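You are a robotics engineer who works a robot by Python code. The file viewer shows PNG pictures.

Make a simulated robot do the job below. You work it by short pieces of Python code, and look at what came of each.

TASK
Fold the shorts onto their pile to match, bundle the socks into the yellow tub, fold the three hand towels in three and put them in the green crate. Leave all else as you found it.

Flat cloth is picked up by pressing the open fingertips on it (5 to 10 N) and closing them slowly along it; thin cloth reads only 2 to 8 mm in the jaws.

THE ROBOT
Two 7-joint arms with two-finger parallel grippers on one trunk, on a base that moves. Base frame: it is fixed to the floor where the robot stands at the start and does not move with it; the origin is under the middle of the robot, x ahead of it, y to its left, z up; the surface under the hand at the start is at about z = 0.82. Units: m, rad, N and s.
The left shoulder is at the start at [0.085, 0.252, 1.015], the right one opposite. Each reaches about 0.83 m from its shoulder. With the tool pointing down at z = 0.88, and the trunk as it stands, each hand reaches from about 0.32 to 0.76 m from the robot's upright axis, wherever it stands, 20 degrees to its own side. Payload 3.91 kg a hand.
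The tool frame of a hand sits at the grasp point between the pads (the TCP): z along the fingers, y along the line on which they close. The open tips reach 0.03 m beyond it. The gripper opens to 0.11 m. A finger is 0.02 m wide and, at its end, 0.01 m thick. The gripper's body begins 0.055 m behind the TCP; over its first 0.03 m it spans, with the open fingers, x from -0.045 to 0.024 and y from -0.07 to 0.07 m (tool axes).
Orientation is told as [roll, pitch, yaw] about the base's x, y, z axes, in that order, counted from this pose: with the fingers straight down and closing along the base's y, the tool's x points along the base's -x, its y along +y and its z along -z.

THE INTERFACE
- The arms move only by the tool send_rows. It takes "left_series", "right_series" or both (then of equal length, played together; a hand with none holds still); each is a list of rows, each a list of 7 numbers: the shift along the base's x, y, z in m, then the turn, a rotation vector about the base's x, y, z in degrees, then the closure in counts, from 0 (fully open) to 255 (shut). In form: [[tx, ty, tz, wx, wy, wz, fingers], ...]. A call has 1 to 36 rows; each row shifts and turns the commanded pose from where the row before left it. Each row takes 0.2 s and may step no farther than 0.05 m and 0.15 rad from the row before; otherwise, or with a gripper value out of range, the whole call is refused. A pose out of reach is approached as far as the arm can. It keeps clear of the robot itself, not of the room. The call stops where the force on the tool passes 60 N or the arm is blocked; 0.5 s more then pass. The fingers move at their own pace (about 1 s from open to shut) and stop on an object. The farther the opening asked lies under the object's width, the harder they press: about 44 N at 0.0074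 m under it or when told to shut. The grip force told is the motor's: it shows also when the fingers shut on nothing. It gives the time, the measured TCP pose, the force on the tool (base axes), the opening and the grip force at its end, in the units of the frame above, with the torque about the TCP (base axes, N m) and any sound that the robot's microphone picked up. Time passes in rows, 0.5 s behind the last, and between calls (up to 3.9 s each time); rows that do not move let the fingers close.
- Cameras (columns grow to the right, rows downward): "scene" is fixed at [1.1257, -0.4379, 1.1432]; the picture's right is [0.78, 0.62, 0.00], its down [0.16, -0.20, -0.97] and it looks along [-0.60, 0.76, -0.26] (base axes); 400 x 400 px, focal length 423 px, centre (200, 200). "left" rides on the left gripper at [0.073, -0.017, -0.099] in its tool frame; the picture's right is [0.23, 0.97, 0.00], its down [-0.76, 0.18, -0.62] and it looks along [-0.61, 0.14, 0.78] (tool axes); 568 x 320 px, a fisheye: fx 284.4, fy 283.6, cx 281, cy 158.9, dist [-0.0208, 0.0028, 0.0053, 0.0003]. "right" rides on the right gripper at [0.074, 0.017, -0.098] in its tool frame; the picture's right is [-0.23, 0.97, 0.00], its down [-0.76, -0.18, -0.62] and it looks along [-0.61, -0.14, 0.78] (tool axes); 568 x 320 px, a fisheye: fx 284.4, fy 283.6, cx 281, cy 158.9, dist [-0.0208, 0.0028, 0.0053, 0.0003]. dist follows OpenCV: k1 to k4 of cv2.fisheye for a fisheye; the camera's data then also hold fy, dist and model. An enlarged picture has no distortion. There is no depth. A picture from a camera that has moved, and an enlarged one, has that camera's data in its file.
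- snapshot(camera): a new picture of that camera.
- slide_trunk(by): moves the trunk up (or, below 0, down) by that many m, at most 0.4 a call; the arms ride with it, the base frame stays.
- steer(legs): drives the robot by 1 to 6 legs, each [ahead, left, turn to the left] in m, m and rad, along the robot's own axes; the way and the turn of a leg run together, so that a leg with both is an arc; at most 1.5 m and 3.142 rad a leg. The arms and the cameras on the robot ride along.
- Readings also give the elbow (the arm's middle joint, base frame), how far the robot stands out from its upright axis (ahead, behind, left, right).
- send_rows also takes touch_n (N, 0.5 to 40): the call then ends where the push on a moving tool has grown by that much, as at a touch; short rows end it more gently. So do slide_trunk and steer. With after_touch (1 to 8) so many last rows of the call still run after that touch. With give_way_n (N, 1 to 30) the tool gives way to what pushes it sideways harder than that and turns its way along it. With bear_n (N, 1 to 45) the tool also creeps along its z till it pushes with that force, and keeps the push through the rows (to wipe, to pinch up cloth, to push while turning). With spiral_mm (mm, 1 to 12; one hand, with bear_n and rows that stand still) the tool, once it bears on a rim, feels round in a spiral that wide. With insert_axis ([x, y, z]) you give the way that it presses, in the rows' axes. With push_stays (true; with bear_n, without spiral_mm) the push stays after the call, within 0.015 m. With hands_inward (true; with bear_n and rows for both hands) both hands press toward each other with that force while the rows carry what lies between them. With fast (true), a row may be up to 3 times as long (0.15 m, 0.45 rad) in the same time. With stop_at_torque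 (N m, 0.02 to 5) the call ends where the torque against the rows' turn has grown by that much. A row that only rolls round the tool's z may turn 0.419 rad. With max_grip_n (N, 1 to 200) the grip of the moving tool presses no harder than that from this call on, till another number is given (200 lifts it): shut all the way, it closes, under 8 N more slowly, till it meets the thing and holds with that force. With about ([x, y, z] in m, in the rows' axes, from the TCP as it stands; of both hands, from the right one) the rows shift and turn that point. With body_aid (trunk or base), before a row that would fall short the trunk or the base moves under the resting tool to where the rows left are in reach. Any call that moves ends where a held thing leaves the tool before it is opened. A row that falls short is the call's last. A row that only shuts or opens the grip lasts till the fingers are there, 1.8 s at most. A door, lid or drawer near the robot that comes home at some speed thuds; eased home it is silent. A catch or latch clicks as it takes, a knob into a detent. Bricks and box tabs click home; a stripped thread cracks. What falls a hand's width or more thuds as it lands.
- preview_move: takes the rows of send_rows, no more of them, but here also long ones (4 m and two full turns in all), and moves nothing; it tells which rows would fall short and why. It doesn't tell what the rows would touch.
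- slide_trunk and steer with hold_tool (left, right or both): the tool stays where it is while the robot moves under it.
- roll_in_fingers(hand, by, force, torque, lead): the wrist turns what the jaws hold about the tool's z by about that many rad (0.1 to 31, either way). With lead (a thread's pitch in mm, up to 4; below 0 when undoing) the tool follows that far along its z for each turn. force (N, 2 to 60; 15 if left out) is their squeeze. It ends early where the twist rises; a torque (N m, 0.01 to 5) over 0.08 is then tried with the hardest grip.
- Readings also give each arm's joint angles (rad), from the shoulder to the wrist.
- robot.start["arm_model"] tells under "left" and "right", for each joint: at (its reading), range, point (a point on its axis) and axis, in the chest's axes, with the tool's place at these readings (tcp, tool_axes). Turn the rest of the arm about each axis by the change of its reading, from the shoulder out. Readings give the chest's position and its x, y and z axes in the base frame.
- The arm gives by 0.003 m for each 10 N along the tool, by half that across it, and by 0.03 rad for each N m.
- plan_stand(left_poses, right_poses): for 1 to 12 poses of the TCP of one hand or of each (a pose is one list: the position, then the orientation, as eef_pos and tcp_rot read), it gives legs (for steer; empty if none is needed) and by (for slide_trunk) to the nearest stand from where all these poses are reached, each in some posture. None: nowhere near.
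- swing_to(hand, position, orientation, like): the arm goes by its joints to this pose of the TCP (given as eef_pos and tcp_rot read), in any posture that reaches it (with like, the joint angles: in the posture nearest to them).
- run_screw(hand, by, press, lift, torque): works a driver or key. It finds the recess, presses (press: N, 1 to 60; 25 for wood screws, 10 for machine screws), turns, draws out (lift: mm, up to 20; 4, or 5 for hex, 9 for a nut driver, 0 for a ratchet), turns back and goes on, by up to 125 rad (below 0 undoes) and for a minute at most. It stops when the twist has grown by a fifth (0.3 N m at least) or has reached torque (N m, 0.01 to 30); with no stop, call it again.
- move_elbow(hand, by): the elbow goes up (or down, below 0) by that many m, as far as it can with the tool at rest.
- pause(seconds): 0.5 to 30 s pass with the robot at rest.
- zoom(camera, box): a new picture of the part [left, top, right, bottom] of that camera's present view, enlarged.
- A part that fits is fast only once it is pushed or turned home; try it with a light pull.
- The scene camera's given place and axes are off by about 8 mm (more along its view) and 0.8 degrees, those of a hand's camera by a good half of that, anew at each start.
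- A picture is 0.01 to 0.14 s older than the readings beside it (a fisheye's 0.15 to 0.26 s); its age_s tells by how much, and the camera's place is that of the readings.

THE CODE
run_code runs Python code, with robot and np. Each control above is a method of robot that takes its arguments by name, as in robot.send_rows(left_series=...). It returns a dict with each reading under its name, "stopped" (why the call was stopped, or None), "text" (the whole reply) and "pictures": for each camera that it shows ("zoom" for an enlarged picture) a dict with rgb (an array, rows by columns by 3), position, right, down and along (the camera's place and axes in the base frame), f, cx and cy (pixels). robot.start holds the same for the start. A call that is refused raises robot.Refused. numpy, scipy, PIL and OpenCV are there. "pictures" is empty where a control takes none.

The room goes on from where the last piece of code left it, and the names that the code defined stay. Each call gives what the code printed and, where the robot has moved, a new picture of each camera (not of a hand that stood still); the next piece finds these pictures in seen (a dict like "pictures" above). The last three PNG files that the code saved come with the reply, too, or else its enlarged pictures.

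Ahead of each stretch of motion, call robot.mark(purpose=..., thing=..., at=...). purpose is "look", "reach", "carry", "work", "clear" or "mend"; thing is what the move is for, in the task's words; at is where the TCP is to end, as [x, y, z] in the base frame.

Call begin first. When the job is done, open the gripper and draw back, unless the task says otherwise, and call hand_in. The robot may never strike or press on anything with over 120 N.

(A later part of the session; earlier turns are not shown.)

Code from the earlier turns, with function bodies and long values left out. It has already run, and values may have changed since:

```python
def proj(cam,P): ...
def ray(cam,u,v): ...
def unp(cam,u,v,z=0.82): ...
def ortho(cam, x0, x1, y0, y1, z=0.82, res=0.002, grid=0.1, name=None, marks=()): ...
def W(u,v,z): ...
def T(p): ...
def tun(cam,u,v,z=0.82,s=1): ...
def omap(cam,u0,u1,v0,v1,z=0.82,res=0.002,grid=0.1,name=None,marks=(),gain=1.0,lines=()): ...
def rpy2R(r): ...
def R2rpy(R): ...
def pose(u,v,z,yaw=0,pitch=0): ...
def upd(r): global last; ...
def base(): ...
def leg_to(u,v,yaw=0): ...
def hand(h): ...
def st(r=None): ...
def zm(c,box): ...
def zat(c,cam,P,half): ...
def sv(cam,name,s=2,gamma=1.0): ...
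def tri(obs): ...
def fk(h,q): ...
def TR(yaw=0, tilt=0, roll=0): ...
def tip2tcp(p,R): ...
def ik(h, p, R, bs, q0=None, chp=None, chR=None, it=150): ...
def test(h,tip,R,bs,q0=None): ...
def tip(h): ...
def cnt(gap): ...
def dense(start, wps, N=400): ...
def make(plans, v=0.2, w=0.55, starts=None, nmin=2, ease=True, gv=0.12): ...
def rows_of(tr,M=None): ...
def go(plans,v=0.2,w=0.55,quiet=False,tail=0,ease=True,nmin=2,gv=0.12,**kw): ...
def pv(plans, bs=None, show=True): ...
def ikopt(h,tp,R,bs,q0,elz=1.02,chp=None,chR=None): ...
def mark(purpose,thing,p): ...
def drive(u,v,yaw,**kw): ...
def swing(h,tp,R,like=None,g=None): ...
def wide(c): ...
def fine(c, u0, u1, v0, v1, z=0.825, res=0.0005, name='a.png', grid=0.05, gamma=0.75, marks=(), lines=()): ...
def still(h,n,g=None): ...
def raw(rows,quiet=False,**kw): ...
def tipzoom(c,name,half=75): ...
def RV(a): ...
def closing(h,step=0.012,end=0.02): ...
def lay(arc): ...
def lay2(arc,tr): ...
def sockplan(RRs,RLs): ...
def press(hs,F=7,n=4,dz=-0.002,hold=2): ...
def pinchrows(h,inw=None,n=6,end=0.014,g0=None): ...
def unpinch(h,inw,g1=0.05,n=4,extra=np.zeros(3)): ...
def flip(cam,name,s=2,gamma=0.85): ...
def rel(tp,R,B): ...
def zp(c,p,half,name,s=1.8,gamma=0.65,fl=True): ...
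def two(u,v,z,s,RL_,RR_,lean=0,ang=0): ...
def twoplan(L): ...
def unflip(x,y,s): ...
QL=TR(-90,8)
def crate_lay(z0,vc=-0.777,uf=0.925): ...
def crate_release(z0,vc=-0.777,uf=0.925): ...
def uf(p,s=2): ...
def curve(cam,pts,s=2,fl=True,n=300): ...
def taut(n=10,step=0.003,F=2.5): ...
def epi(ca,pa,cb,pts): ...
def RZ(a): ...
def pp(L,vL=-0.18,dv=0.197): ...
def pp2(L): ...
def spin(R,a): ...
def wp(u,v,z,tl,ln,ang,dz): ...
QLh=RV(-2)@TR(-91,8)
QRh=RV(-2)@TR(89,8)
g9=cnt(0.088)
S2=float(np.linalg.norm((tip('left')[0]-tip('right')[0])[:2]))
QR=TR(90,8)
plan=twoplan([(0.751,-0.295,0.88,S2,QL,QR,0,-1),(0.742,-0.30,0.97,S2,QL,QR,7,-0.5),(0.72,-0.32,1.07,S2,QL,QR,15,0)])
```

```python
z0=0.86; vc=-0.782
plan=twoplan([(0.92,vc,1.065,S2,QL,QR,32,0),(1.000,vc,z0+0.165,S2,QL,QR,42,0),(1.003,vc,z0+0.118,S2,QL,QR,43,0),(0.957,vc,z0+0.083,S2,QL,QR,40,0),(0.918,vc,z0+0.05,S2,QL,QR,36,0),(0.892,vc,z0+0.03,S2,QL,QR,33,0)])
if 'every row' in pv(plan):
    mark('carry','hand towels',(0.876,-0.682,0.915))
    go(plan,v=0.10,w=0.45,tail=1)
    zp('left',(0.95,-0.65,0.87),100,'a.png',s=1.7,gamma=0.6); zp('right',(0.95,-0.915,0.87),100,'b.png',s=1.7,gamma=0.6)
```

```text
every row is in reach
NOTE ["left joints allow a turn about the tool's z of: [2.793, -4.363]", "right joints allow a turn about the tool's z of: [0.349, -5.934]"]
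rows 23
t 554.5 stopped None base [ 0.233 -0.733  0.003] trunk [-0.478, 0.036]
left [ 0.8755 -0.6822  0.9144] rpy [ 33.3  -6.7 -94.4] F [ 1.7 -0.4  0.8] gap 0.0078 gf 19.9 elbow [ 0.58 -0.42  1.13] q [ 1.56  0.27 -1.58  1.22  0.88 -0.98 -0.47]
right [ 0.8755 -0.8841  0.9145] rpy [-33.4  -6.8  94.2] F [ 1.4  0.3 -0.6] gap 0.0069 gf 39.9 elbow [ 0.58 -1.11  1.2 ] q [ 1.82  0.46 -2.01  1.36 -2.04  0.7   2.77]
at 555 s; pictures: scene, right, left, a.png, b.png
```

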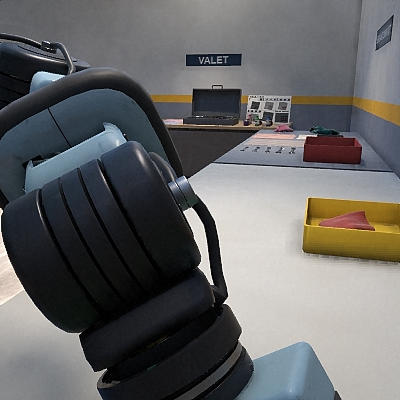

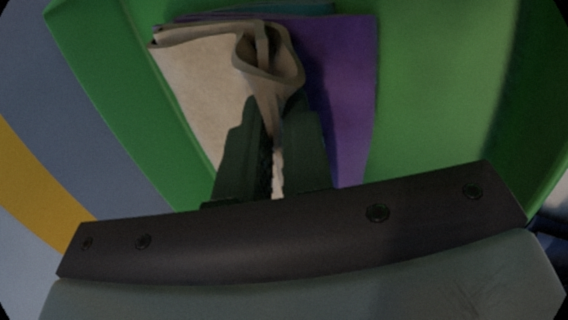

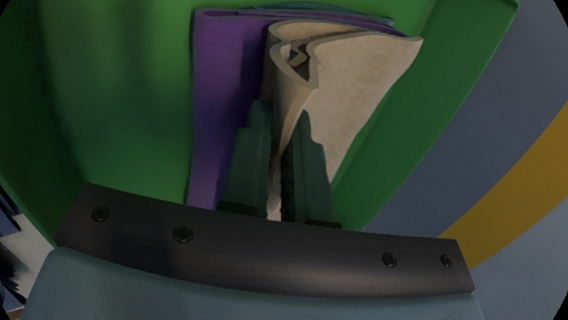

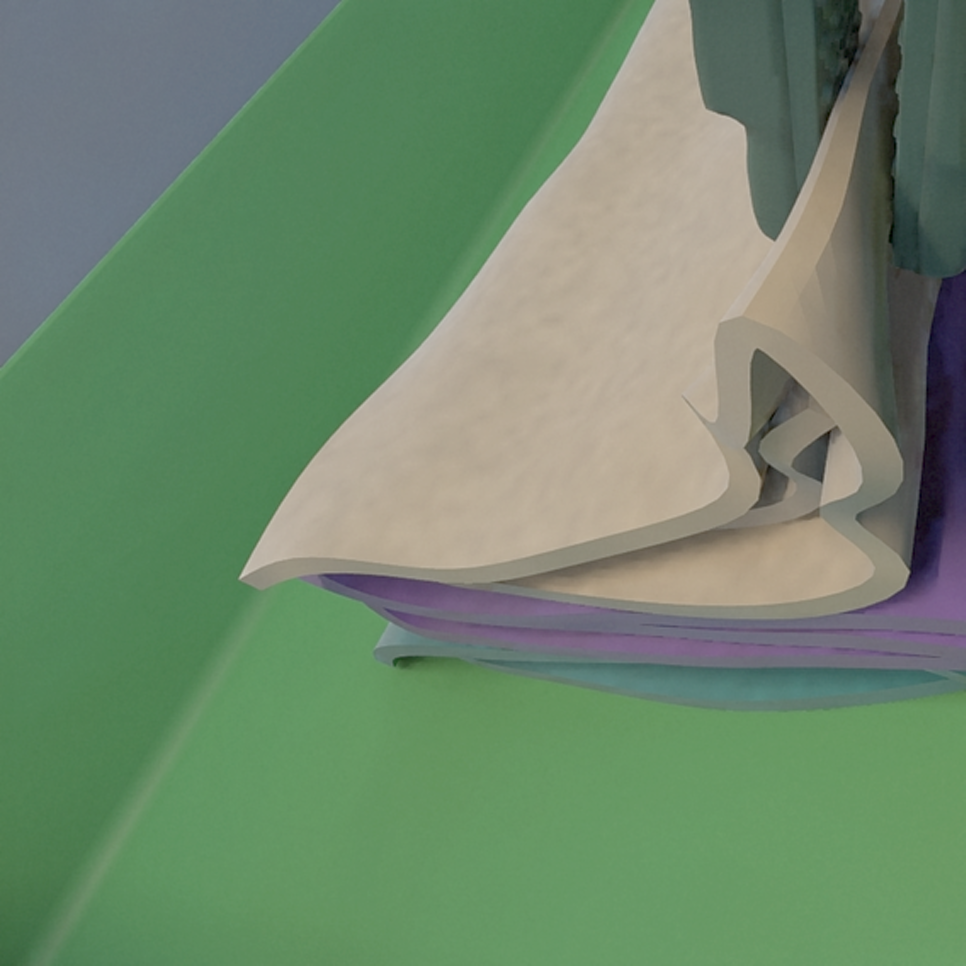

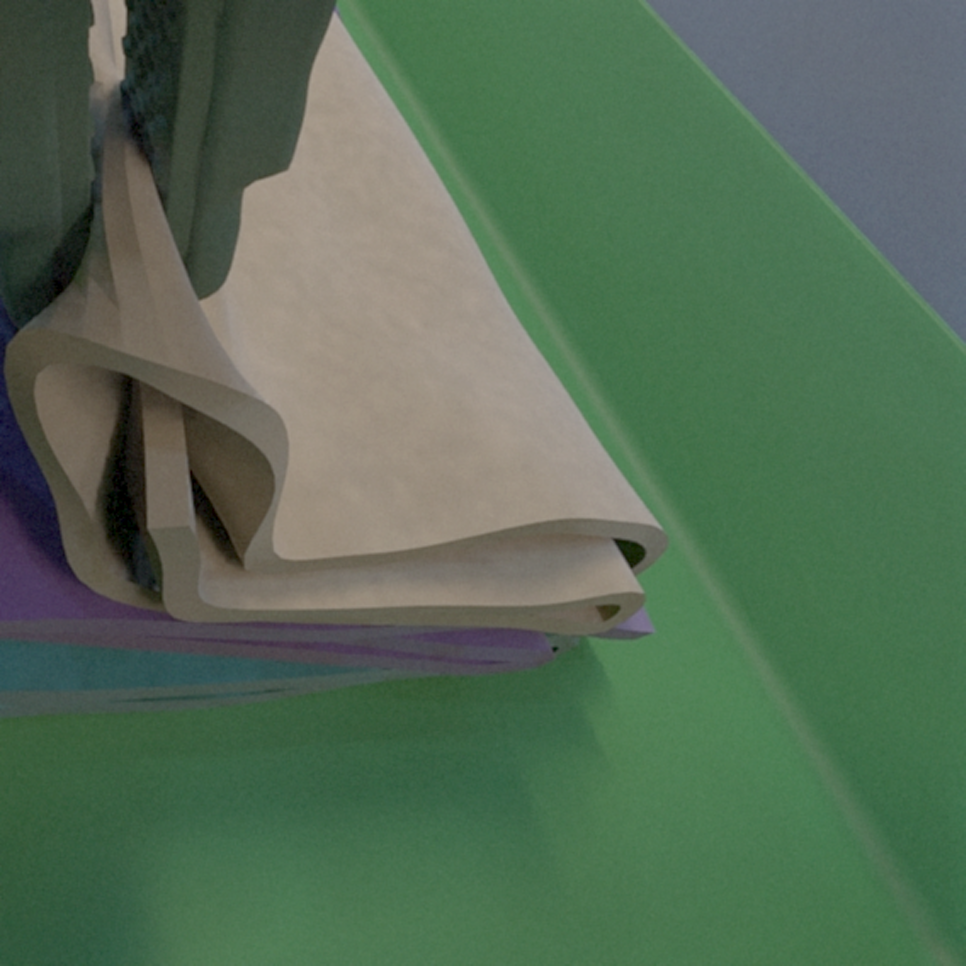

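```python
zp('right',(1.015,-0.915,0.87),35,'b.png',s=1.7,gamma=0.55); zp('left',(1.015,-0.66,0.87),40,'a.png',s=1.7,gamma=0.6)
fine('right',0.8,1.15,-1.0,-0.55,z=0.875,name='c.png',res=0.0005)
```

```text
at 555 s; pictures: b.png, a.png, c.png
```

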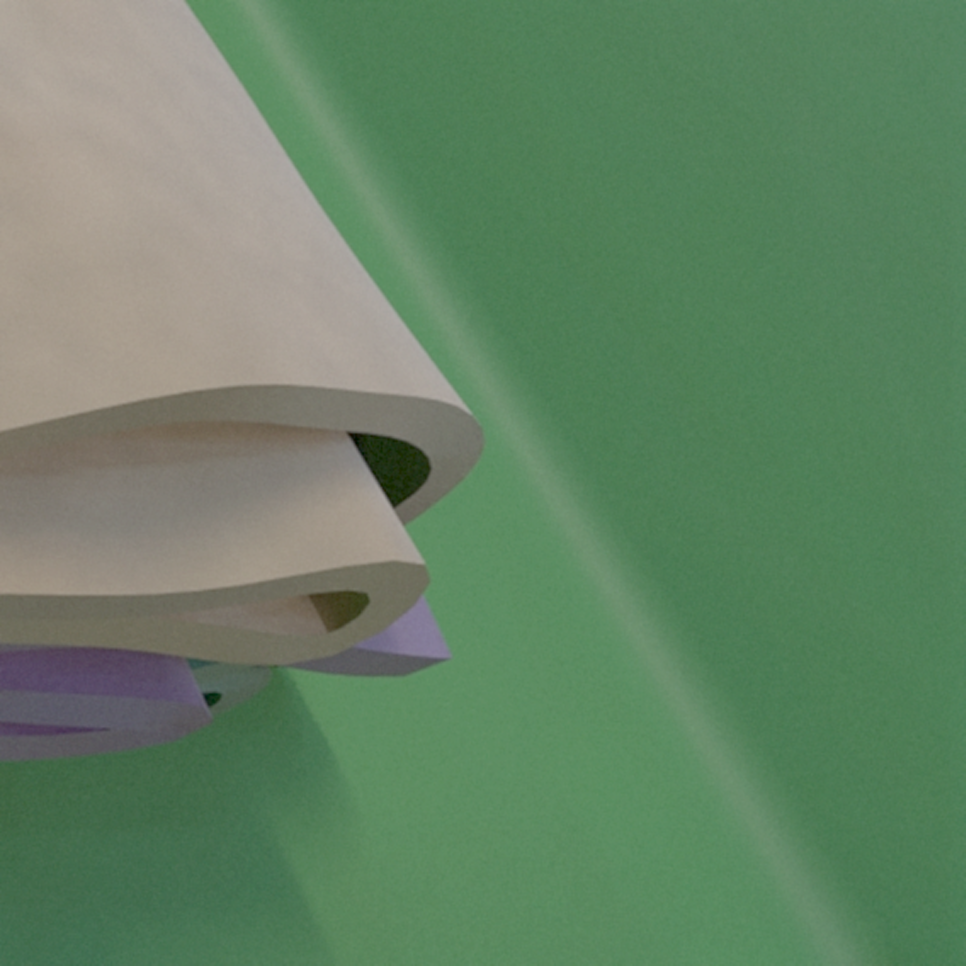

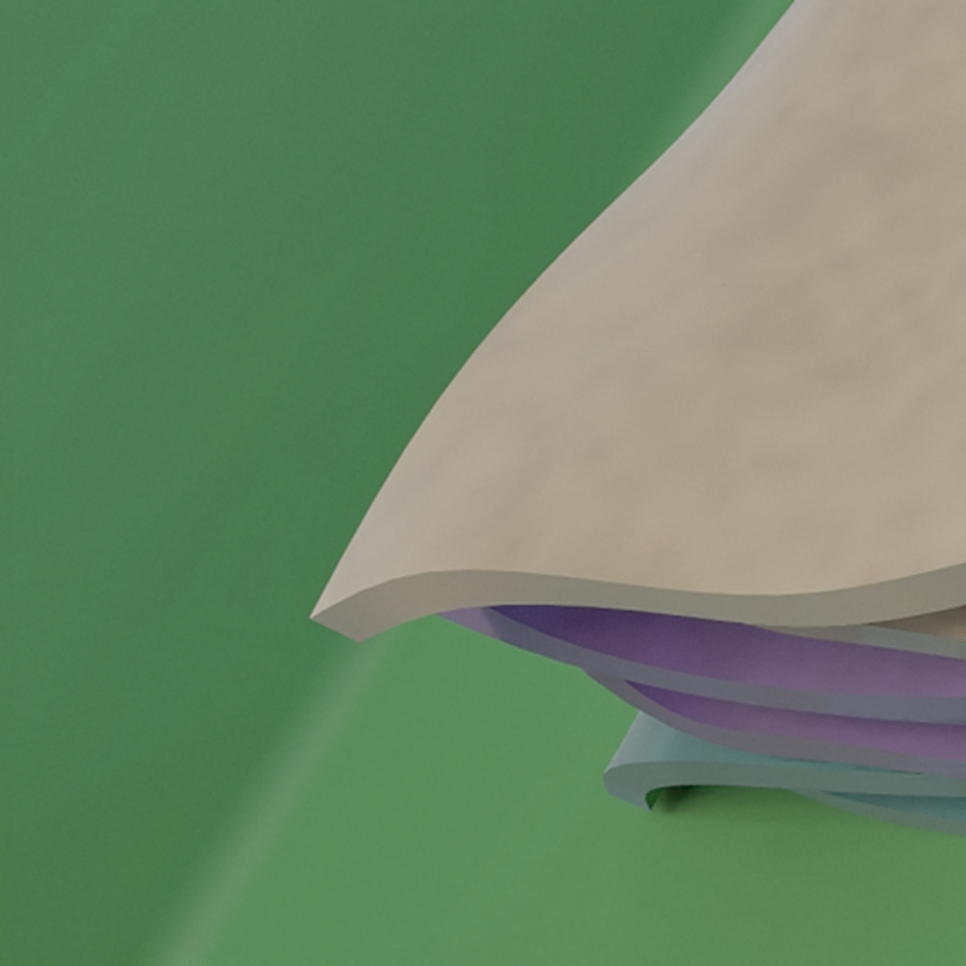

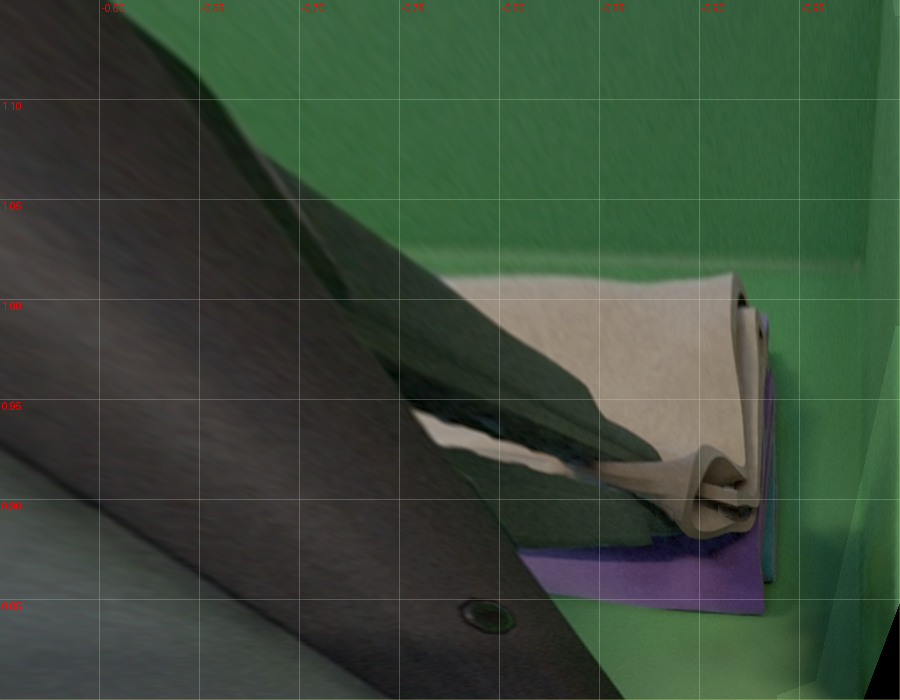

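```python
plan=twoplan([(0.88,vc,0.892,S2,QL,QR,33,0),(0.868,vc,0.888,S2,QL,QR,33,0)])
if 'every row' in pv(plan):
    mark('work','hand towels',(0.852,-0.682,0.913))
    go(plan,v=0.05,w=0.3,tail=1)
    zp('left',(0.93,-0.65,0.87),110,'a.png',s=1.7,gamma=0.6); zp('right',(0.93,-0.915,0.87),110,'b.png',s=1.7,gamma=0.6)
```

```text
every row is in reach
NOTE ["left joints allow a turn about the tool's z of: [2.967, -4.189]", "right joints allow a turn about the tool's z of: [1.047, -6.109]"]
rows 5
t 556.1 stopped None base [ 0.233 -0.733  0.003] trunk [-0.478, 0.036]
left [ 0.8525 -0.6805  0.9137] rpy [ 33.1  -6.8 -94.3] F [ 1.8 -0.5  0.9] gap 0.0078 gf 19.3 elbow [ 0.58 -0.41  1.13] q [ 1.56  0.32 -1.6   1.34  0.85 -1.01 -0.38]
right [ 0.8522 -0.8828  0.9131] rpy [-33.   -6.7  94.7] F [ 1.3  0.1 -0.7] gap 0.0069 gf 39.6 elbow [ 0.57 -1.13  1.2 ] q [ 1.79  0.51 -1.96  1.47 -2.13  0.77  2.82]
at 556 s; pictures: scene, right, left, a.png, b.png
```

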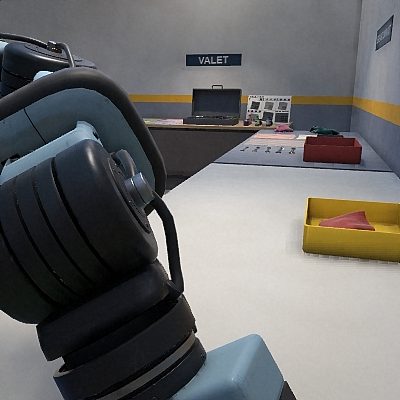

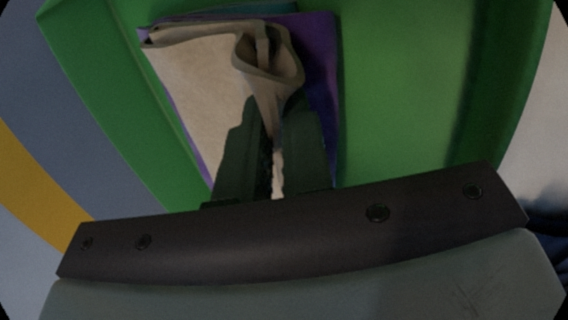

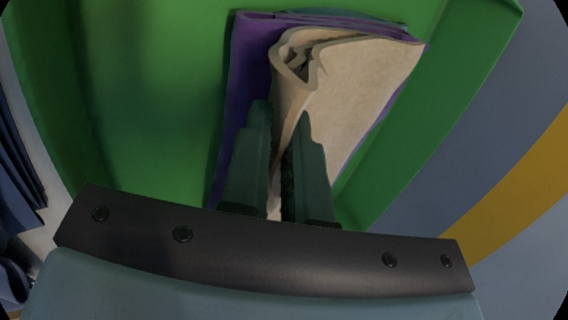

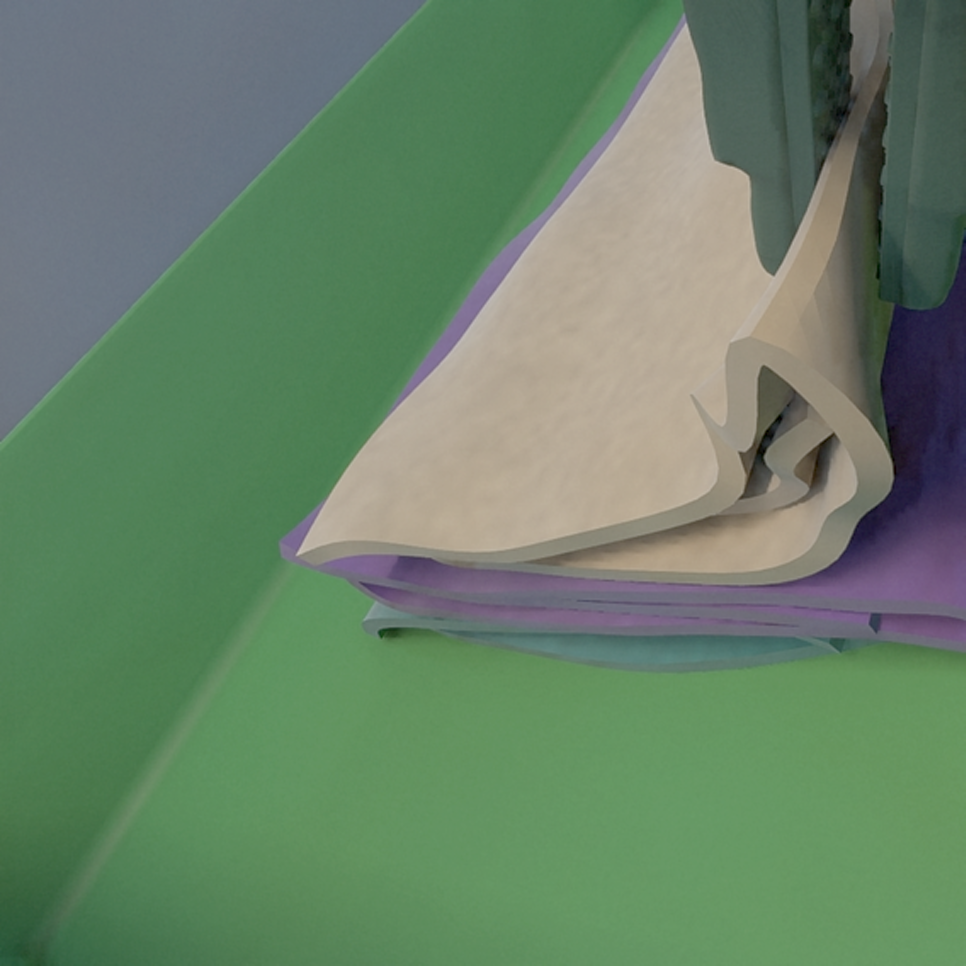

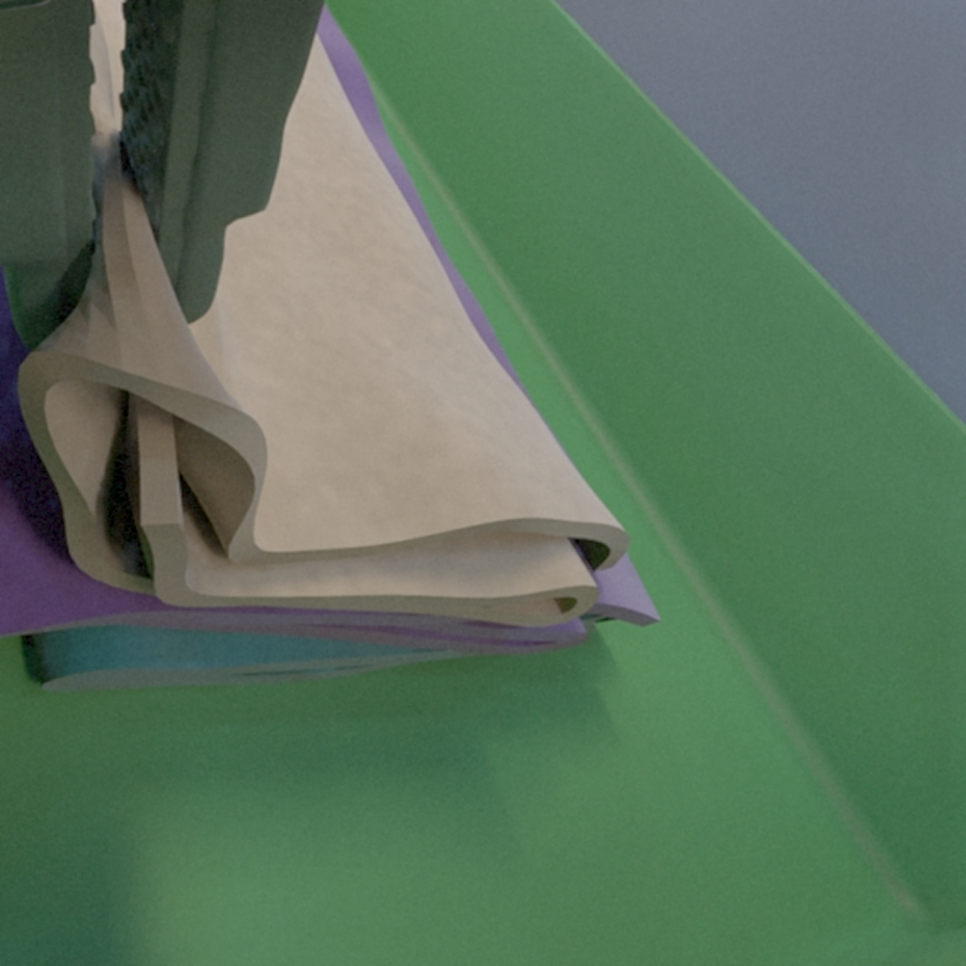

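```python
g=cnt(0.034)
plan=twoplan([(0.842,vc,0.935,S2,QL,QR,32,0),(0.822,vc,1.0,S2+0.03,QL,QR,24,0)])
plan['left'].append(((0.76,-0.63,1.08),RV(14)@TR(-70,8),cnt(0.07))); plan['right'].append(((0.76,-0.92,1.08),RV(14)@TR(100,8),cnt(0.07)))
if 'every row' in pv(plan):
    mark('clear','hand towels',(0.752,-0.626,1.108))
    raw({h:[[0,0,0,0,0,0,g]] for h in ('left','right')},quiet=True); go(plan,v=0.14,w=0.6)
    fine('left',0.7,1.2,-1.05,-0.5,z=0.875,name='a.png',res=0.0006); fine('right',0.7,1.2,-1.05,-0.5,z=0.875,name='b.png',res=0.0006)
    lz=zp('left',(0.93,-0.72,0.86),80,'c.png',s=1.9,gamma=0.6)
```

```text
every row is in reach
NOTE ['left_mean force: [1.67, 0.14, 0.9]', 'right_mean force: [1.08, 0.52, -0.72]', "left joints allow a turn about the tool's z of: [2.967, -4.189]", "right joints allow a turn about the tool's z of: [1.047, -6.109]"]
NOTE ["left joints allow a turn about the tool's z of: [2.967, -3.142]", "right joints allow a turn about the tool's z of: [0.524, -5.411]"]
rows 10
t 559.1 stopped None base [ 0.233 -0.733  0.003] trunk [-0.478, 0.036]
left [ 0.7503 -0.6266  1.109 ] rpy [ 13.6 -12.4 -72.3] F [ 1.1 -0.4  0.3] gap 0.0696 gf 0.0 elbow [ 0.56 -0.33  1.22] q [ 1.83  0.56 -1.35  1.76  1.37 -1.55 -0.05]
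right [ 0.7531 -0.9235  1.1095] rpy [-14.2  -5.1 101.7] F [ 1.4  0.1 -0.5] gap 0.0699 gf 0.1 elbow [ 0.52 -1.19  1.3 ] q [ 2.17  0.74 -1.8   1.76 -1.46  1.28  2.39]
at 559 s; pictures: scene, right, left, a.png, b.png, c.png
```

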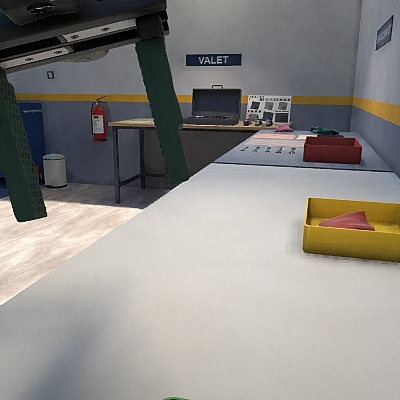

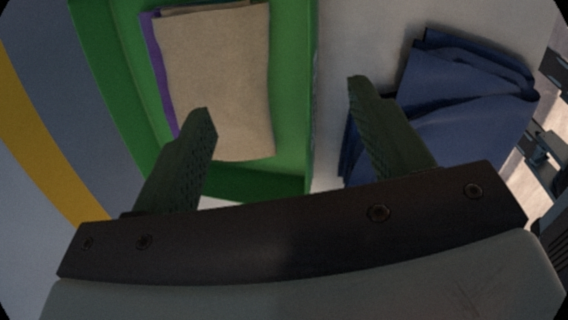

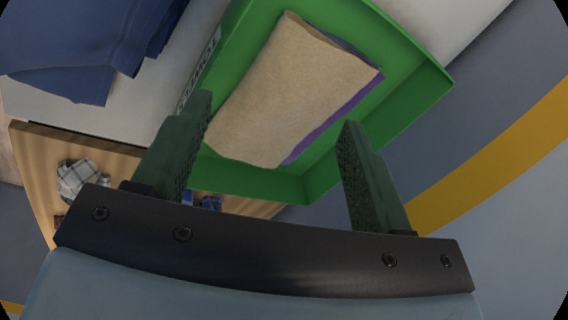

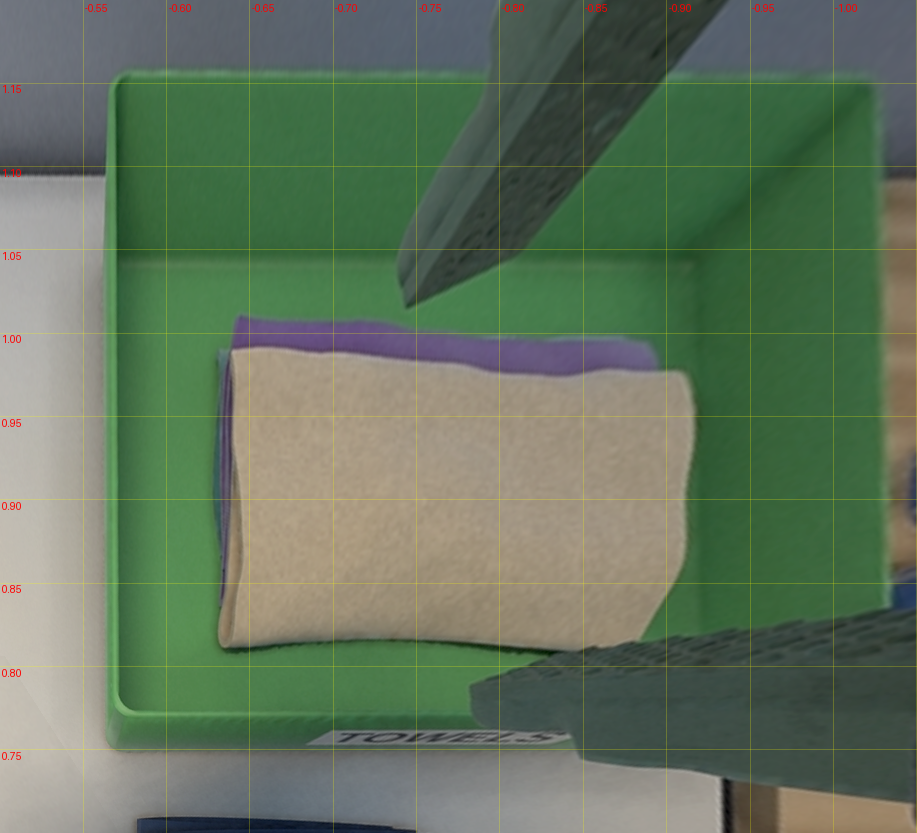

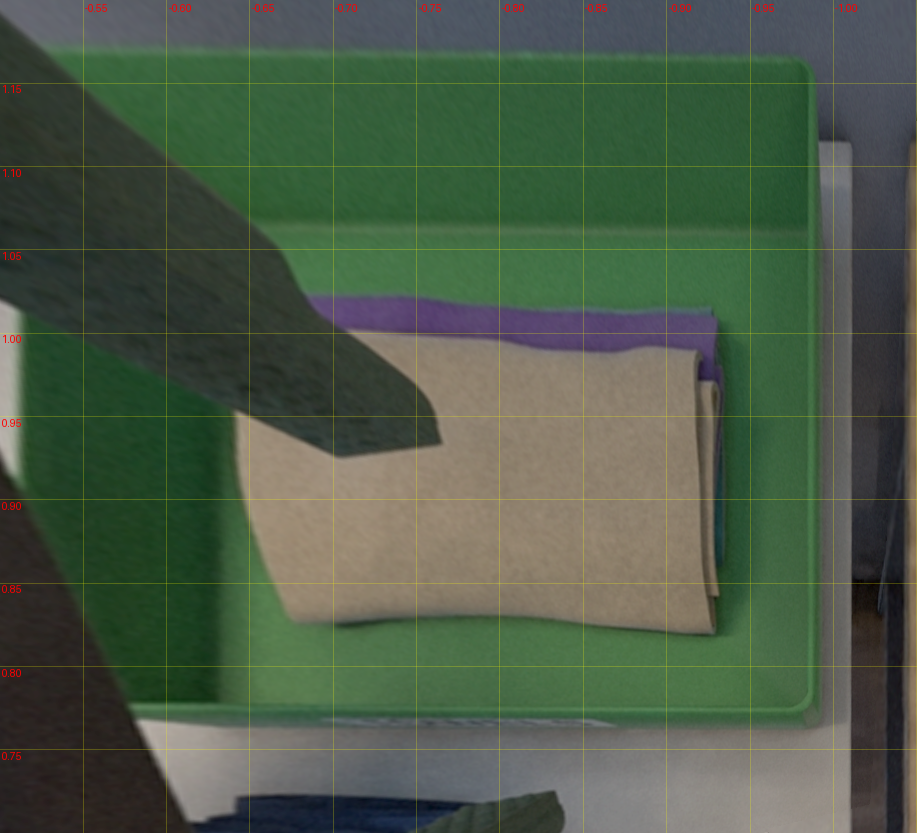

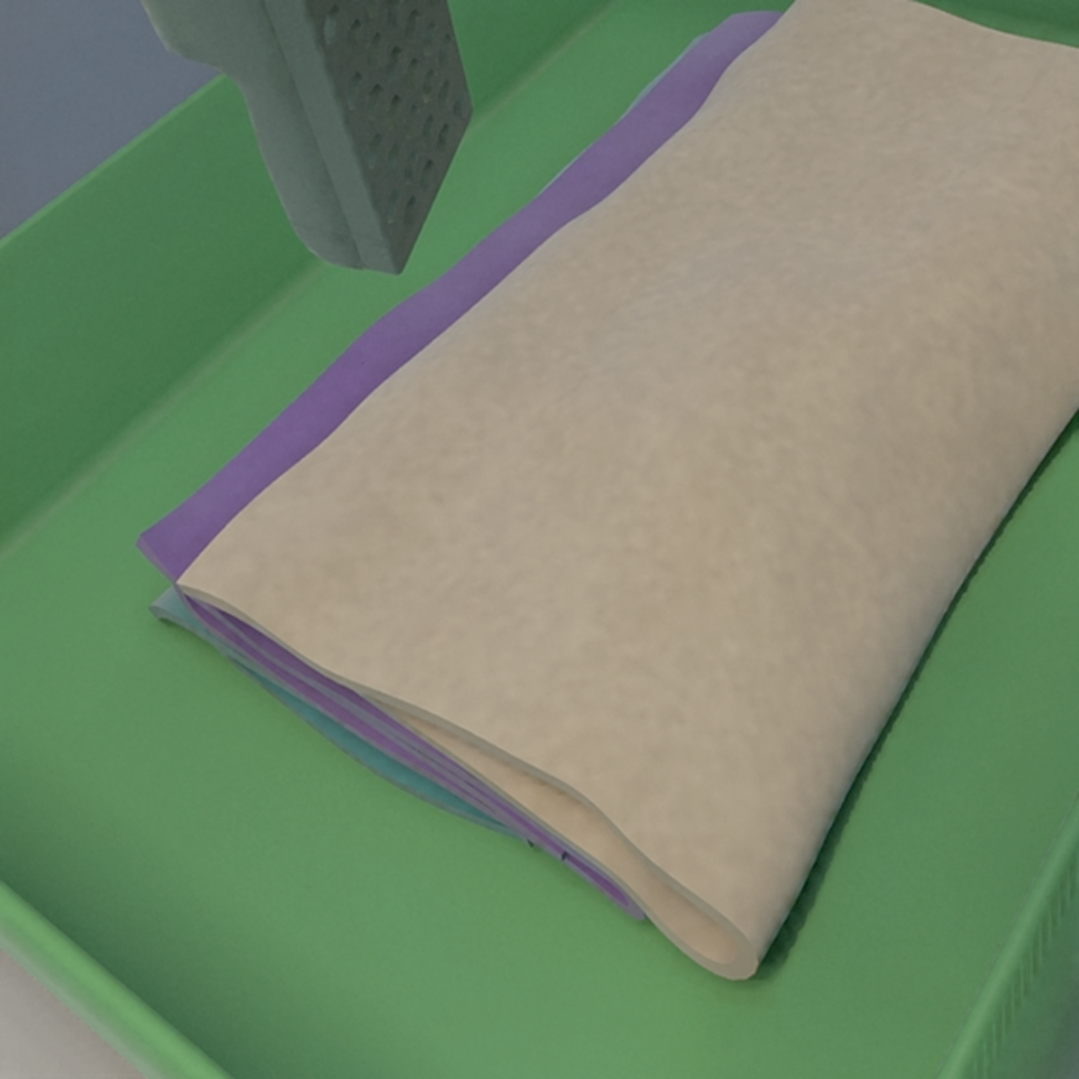

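```python
fine('left',0.38,0.78,-1.0,-0.5,z=0.885,name='a.png',res=0.00055,gamma=0.55); fine('right',0.38,0.78,-1.0,-0.5,z=0.885,name='b.png',res=0.00055,gamma=0.55)
sS=zm('scene',[295,175,400,275]); sv(sS,'c.png',2.3,0.8)
```

```text
at 559 s; pictures: a.png, b.png, c.png
```

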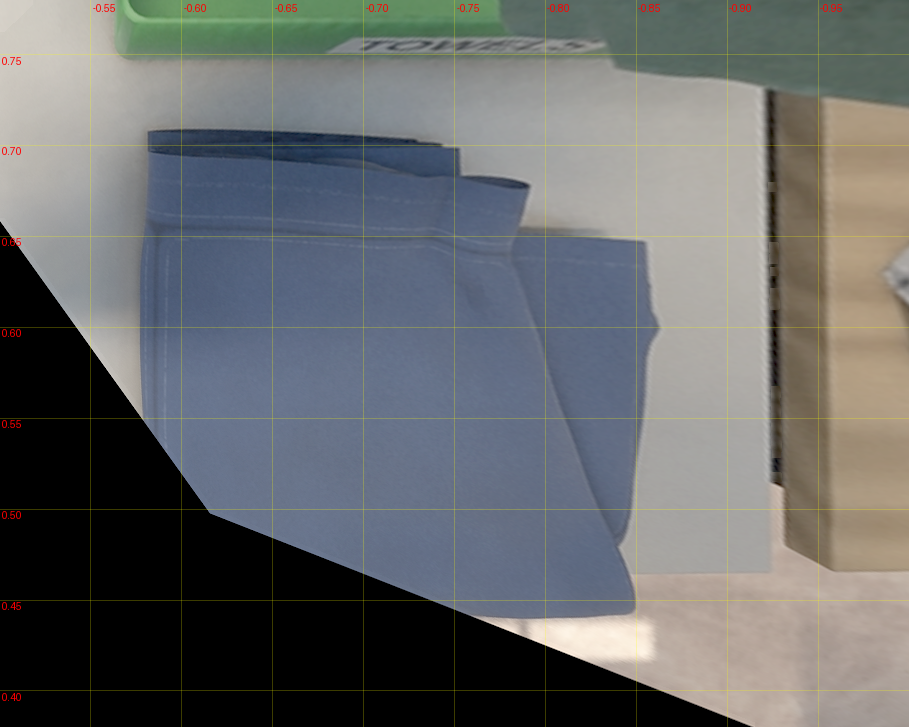

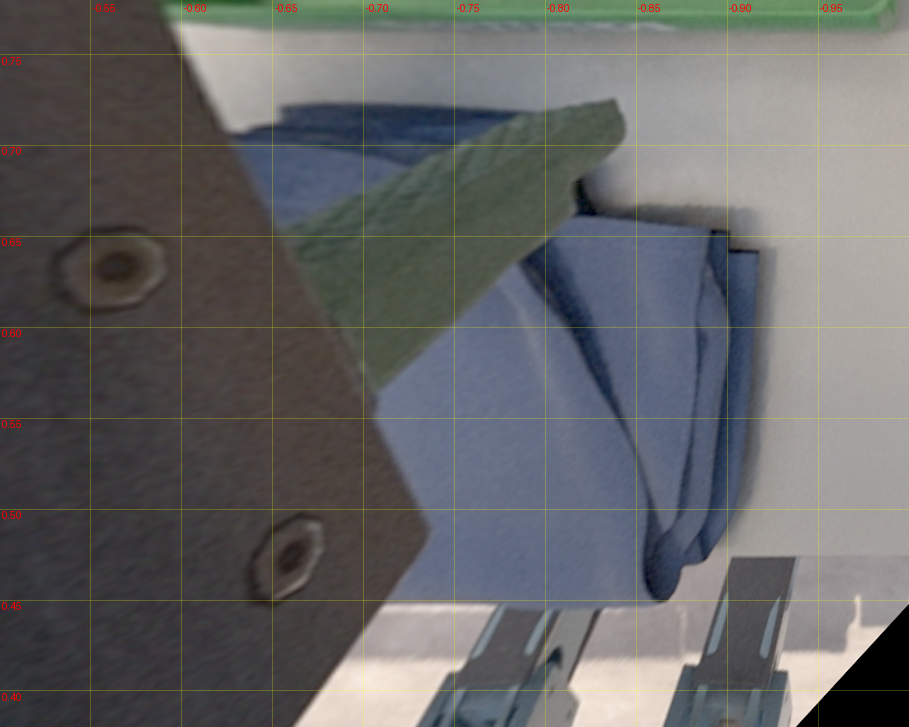

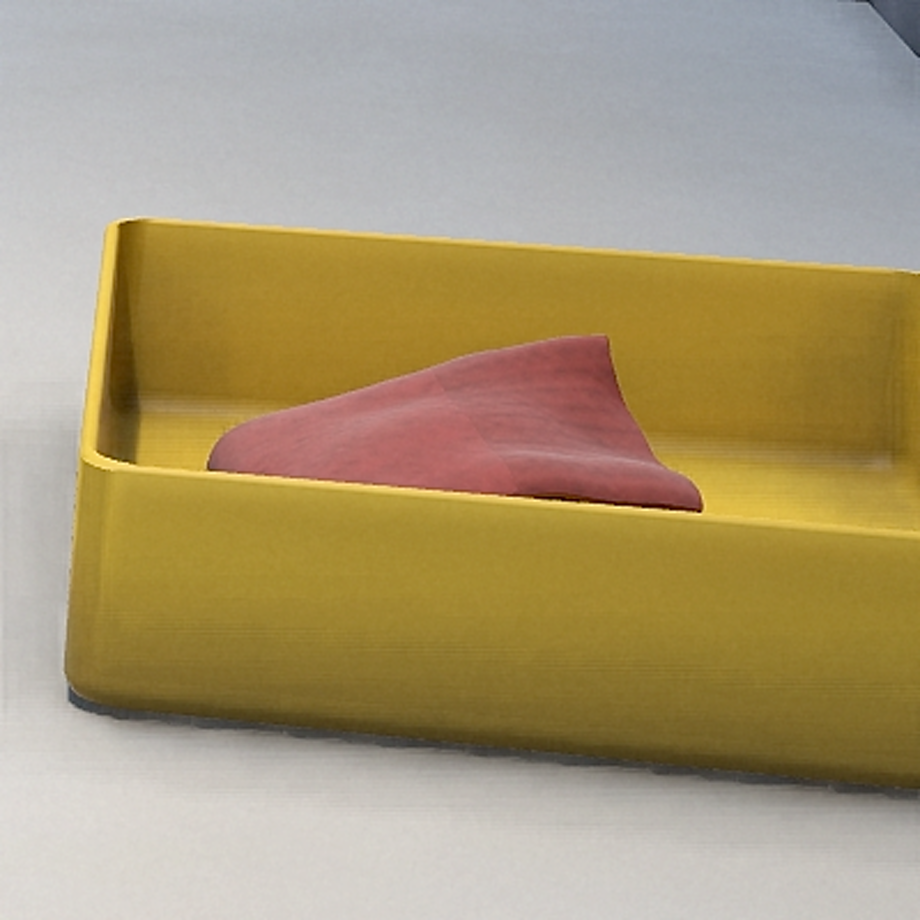

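Request:
hand_in()

```text
Handed in.
```

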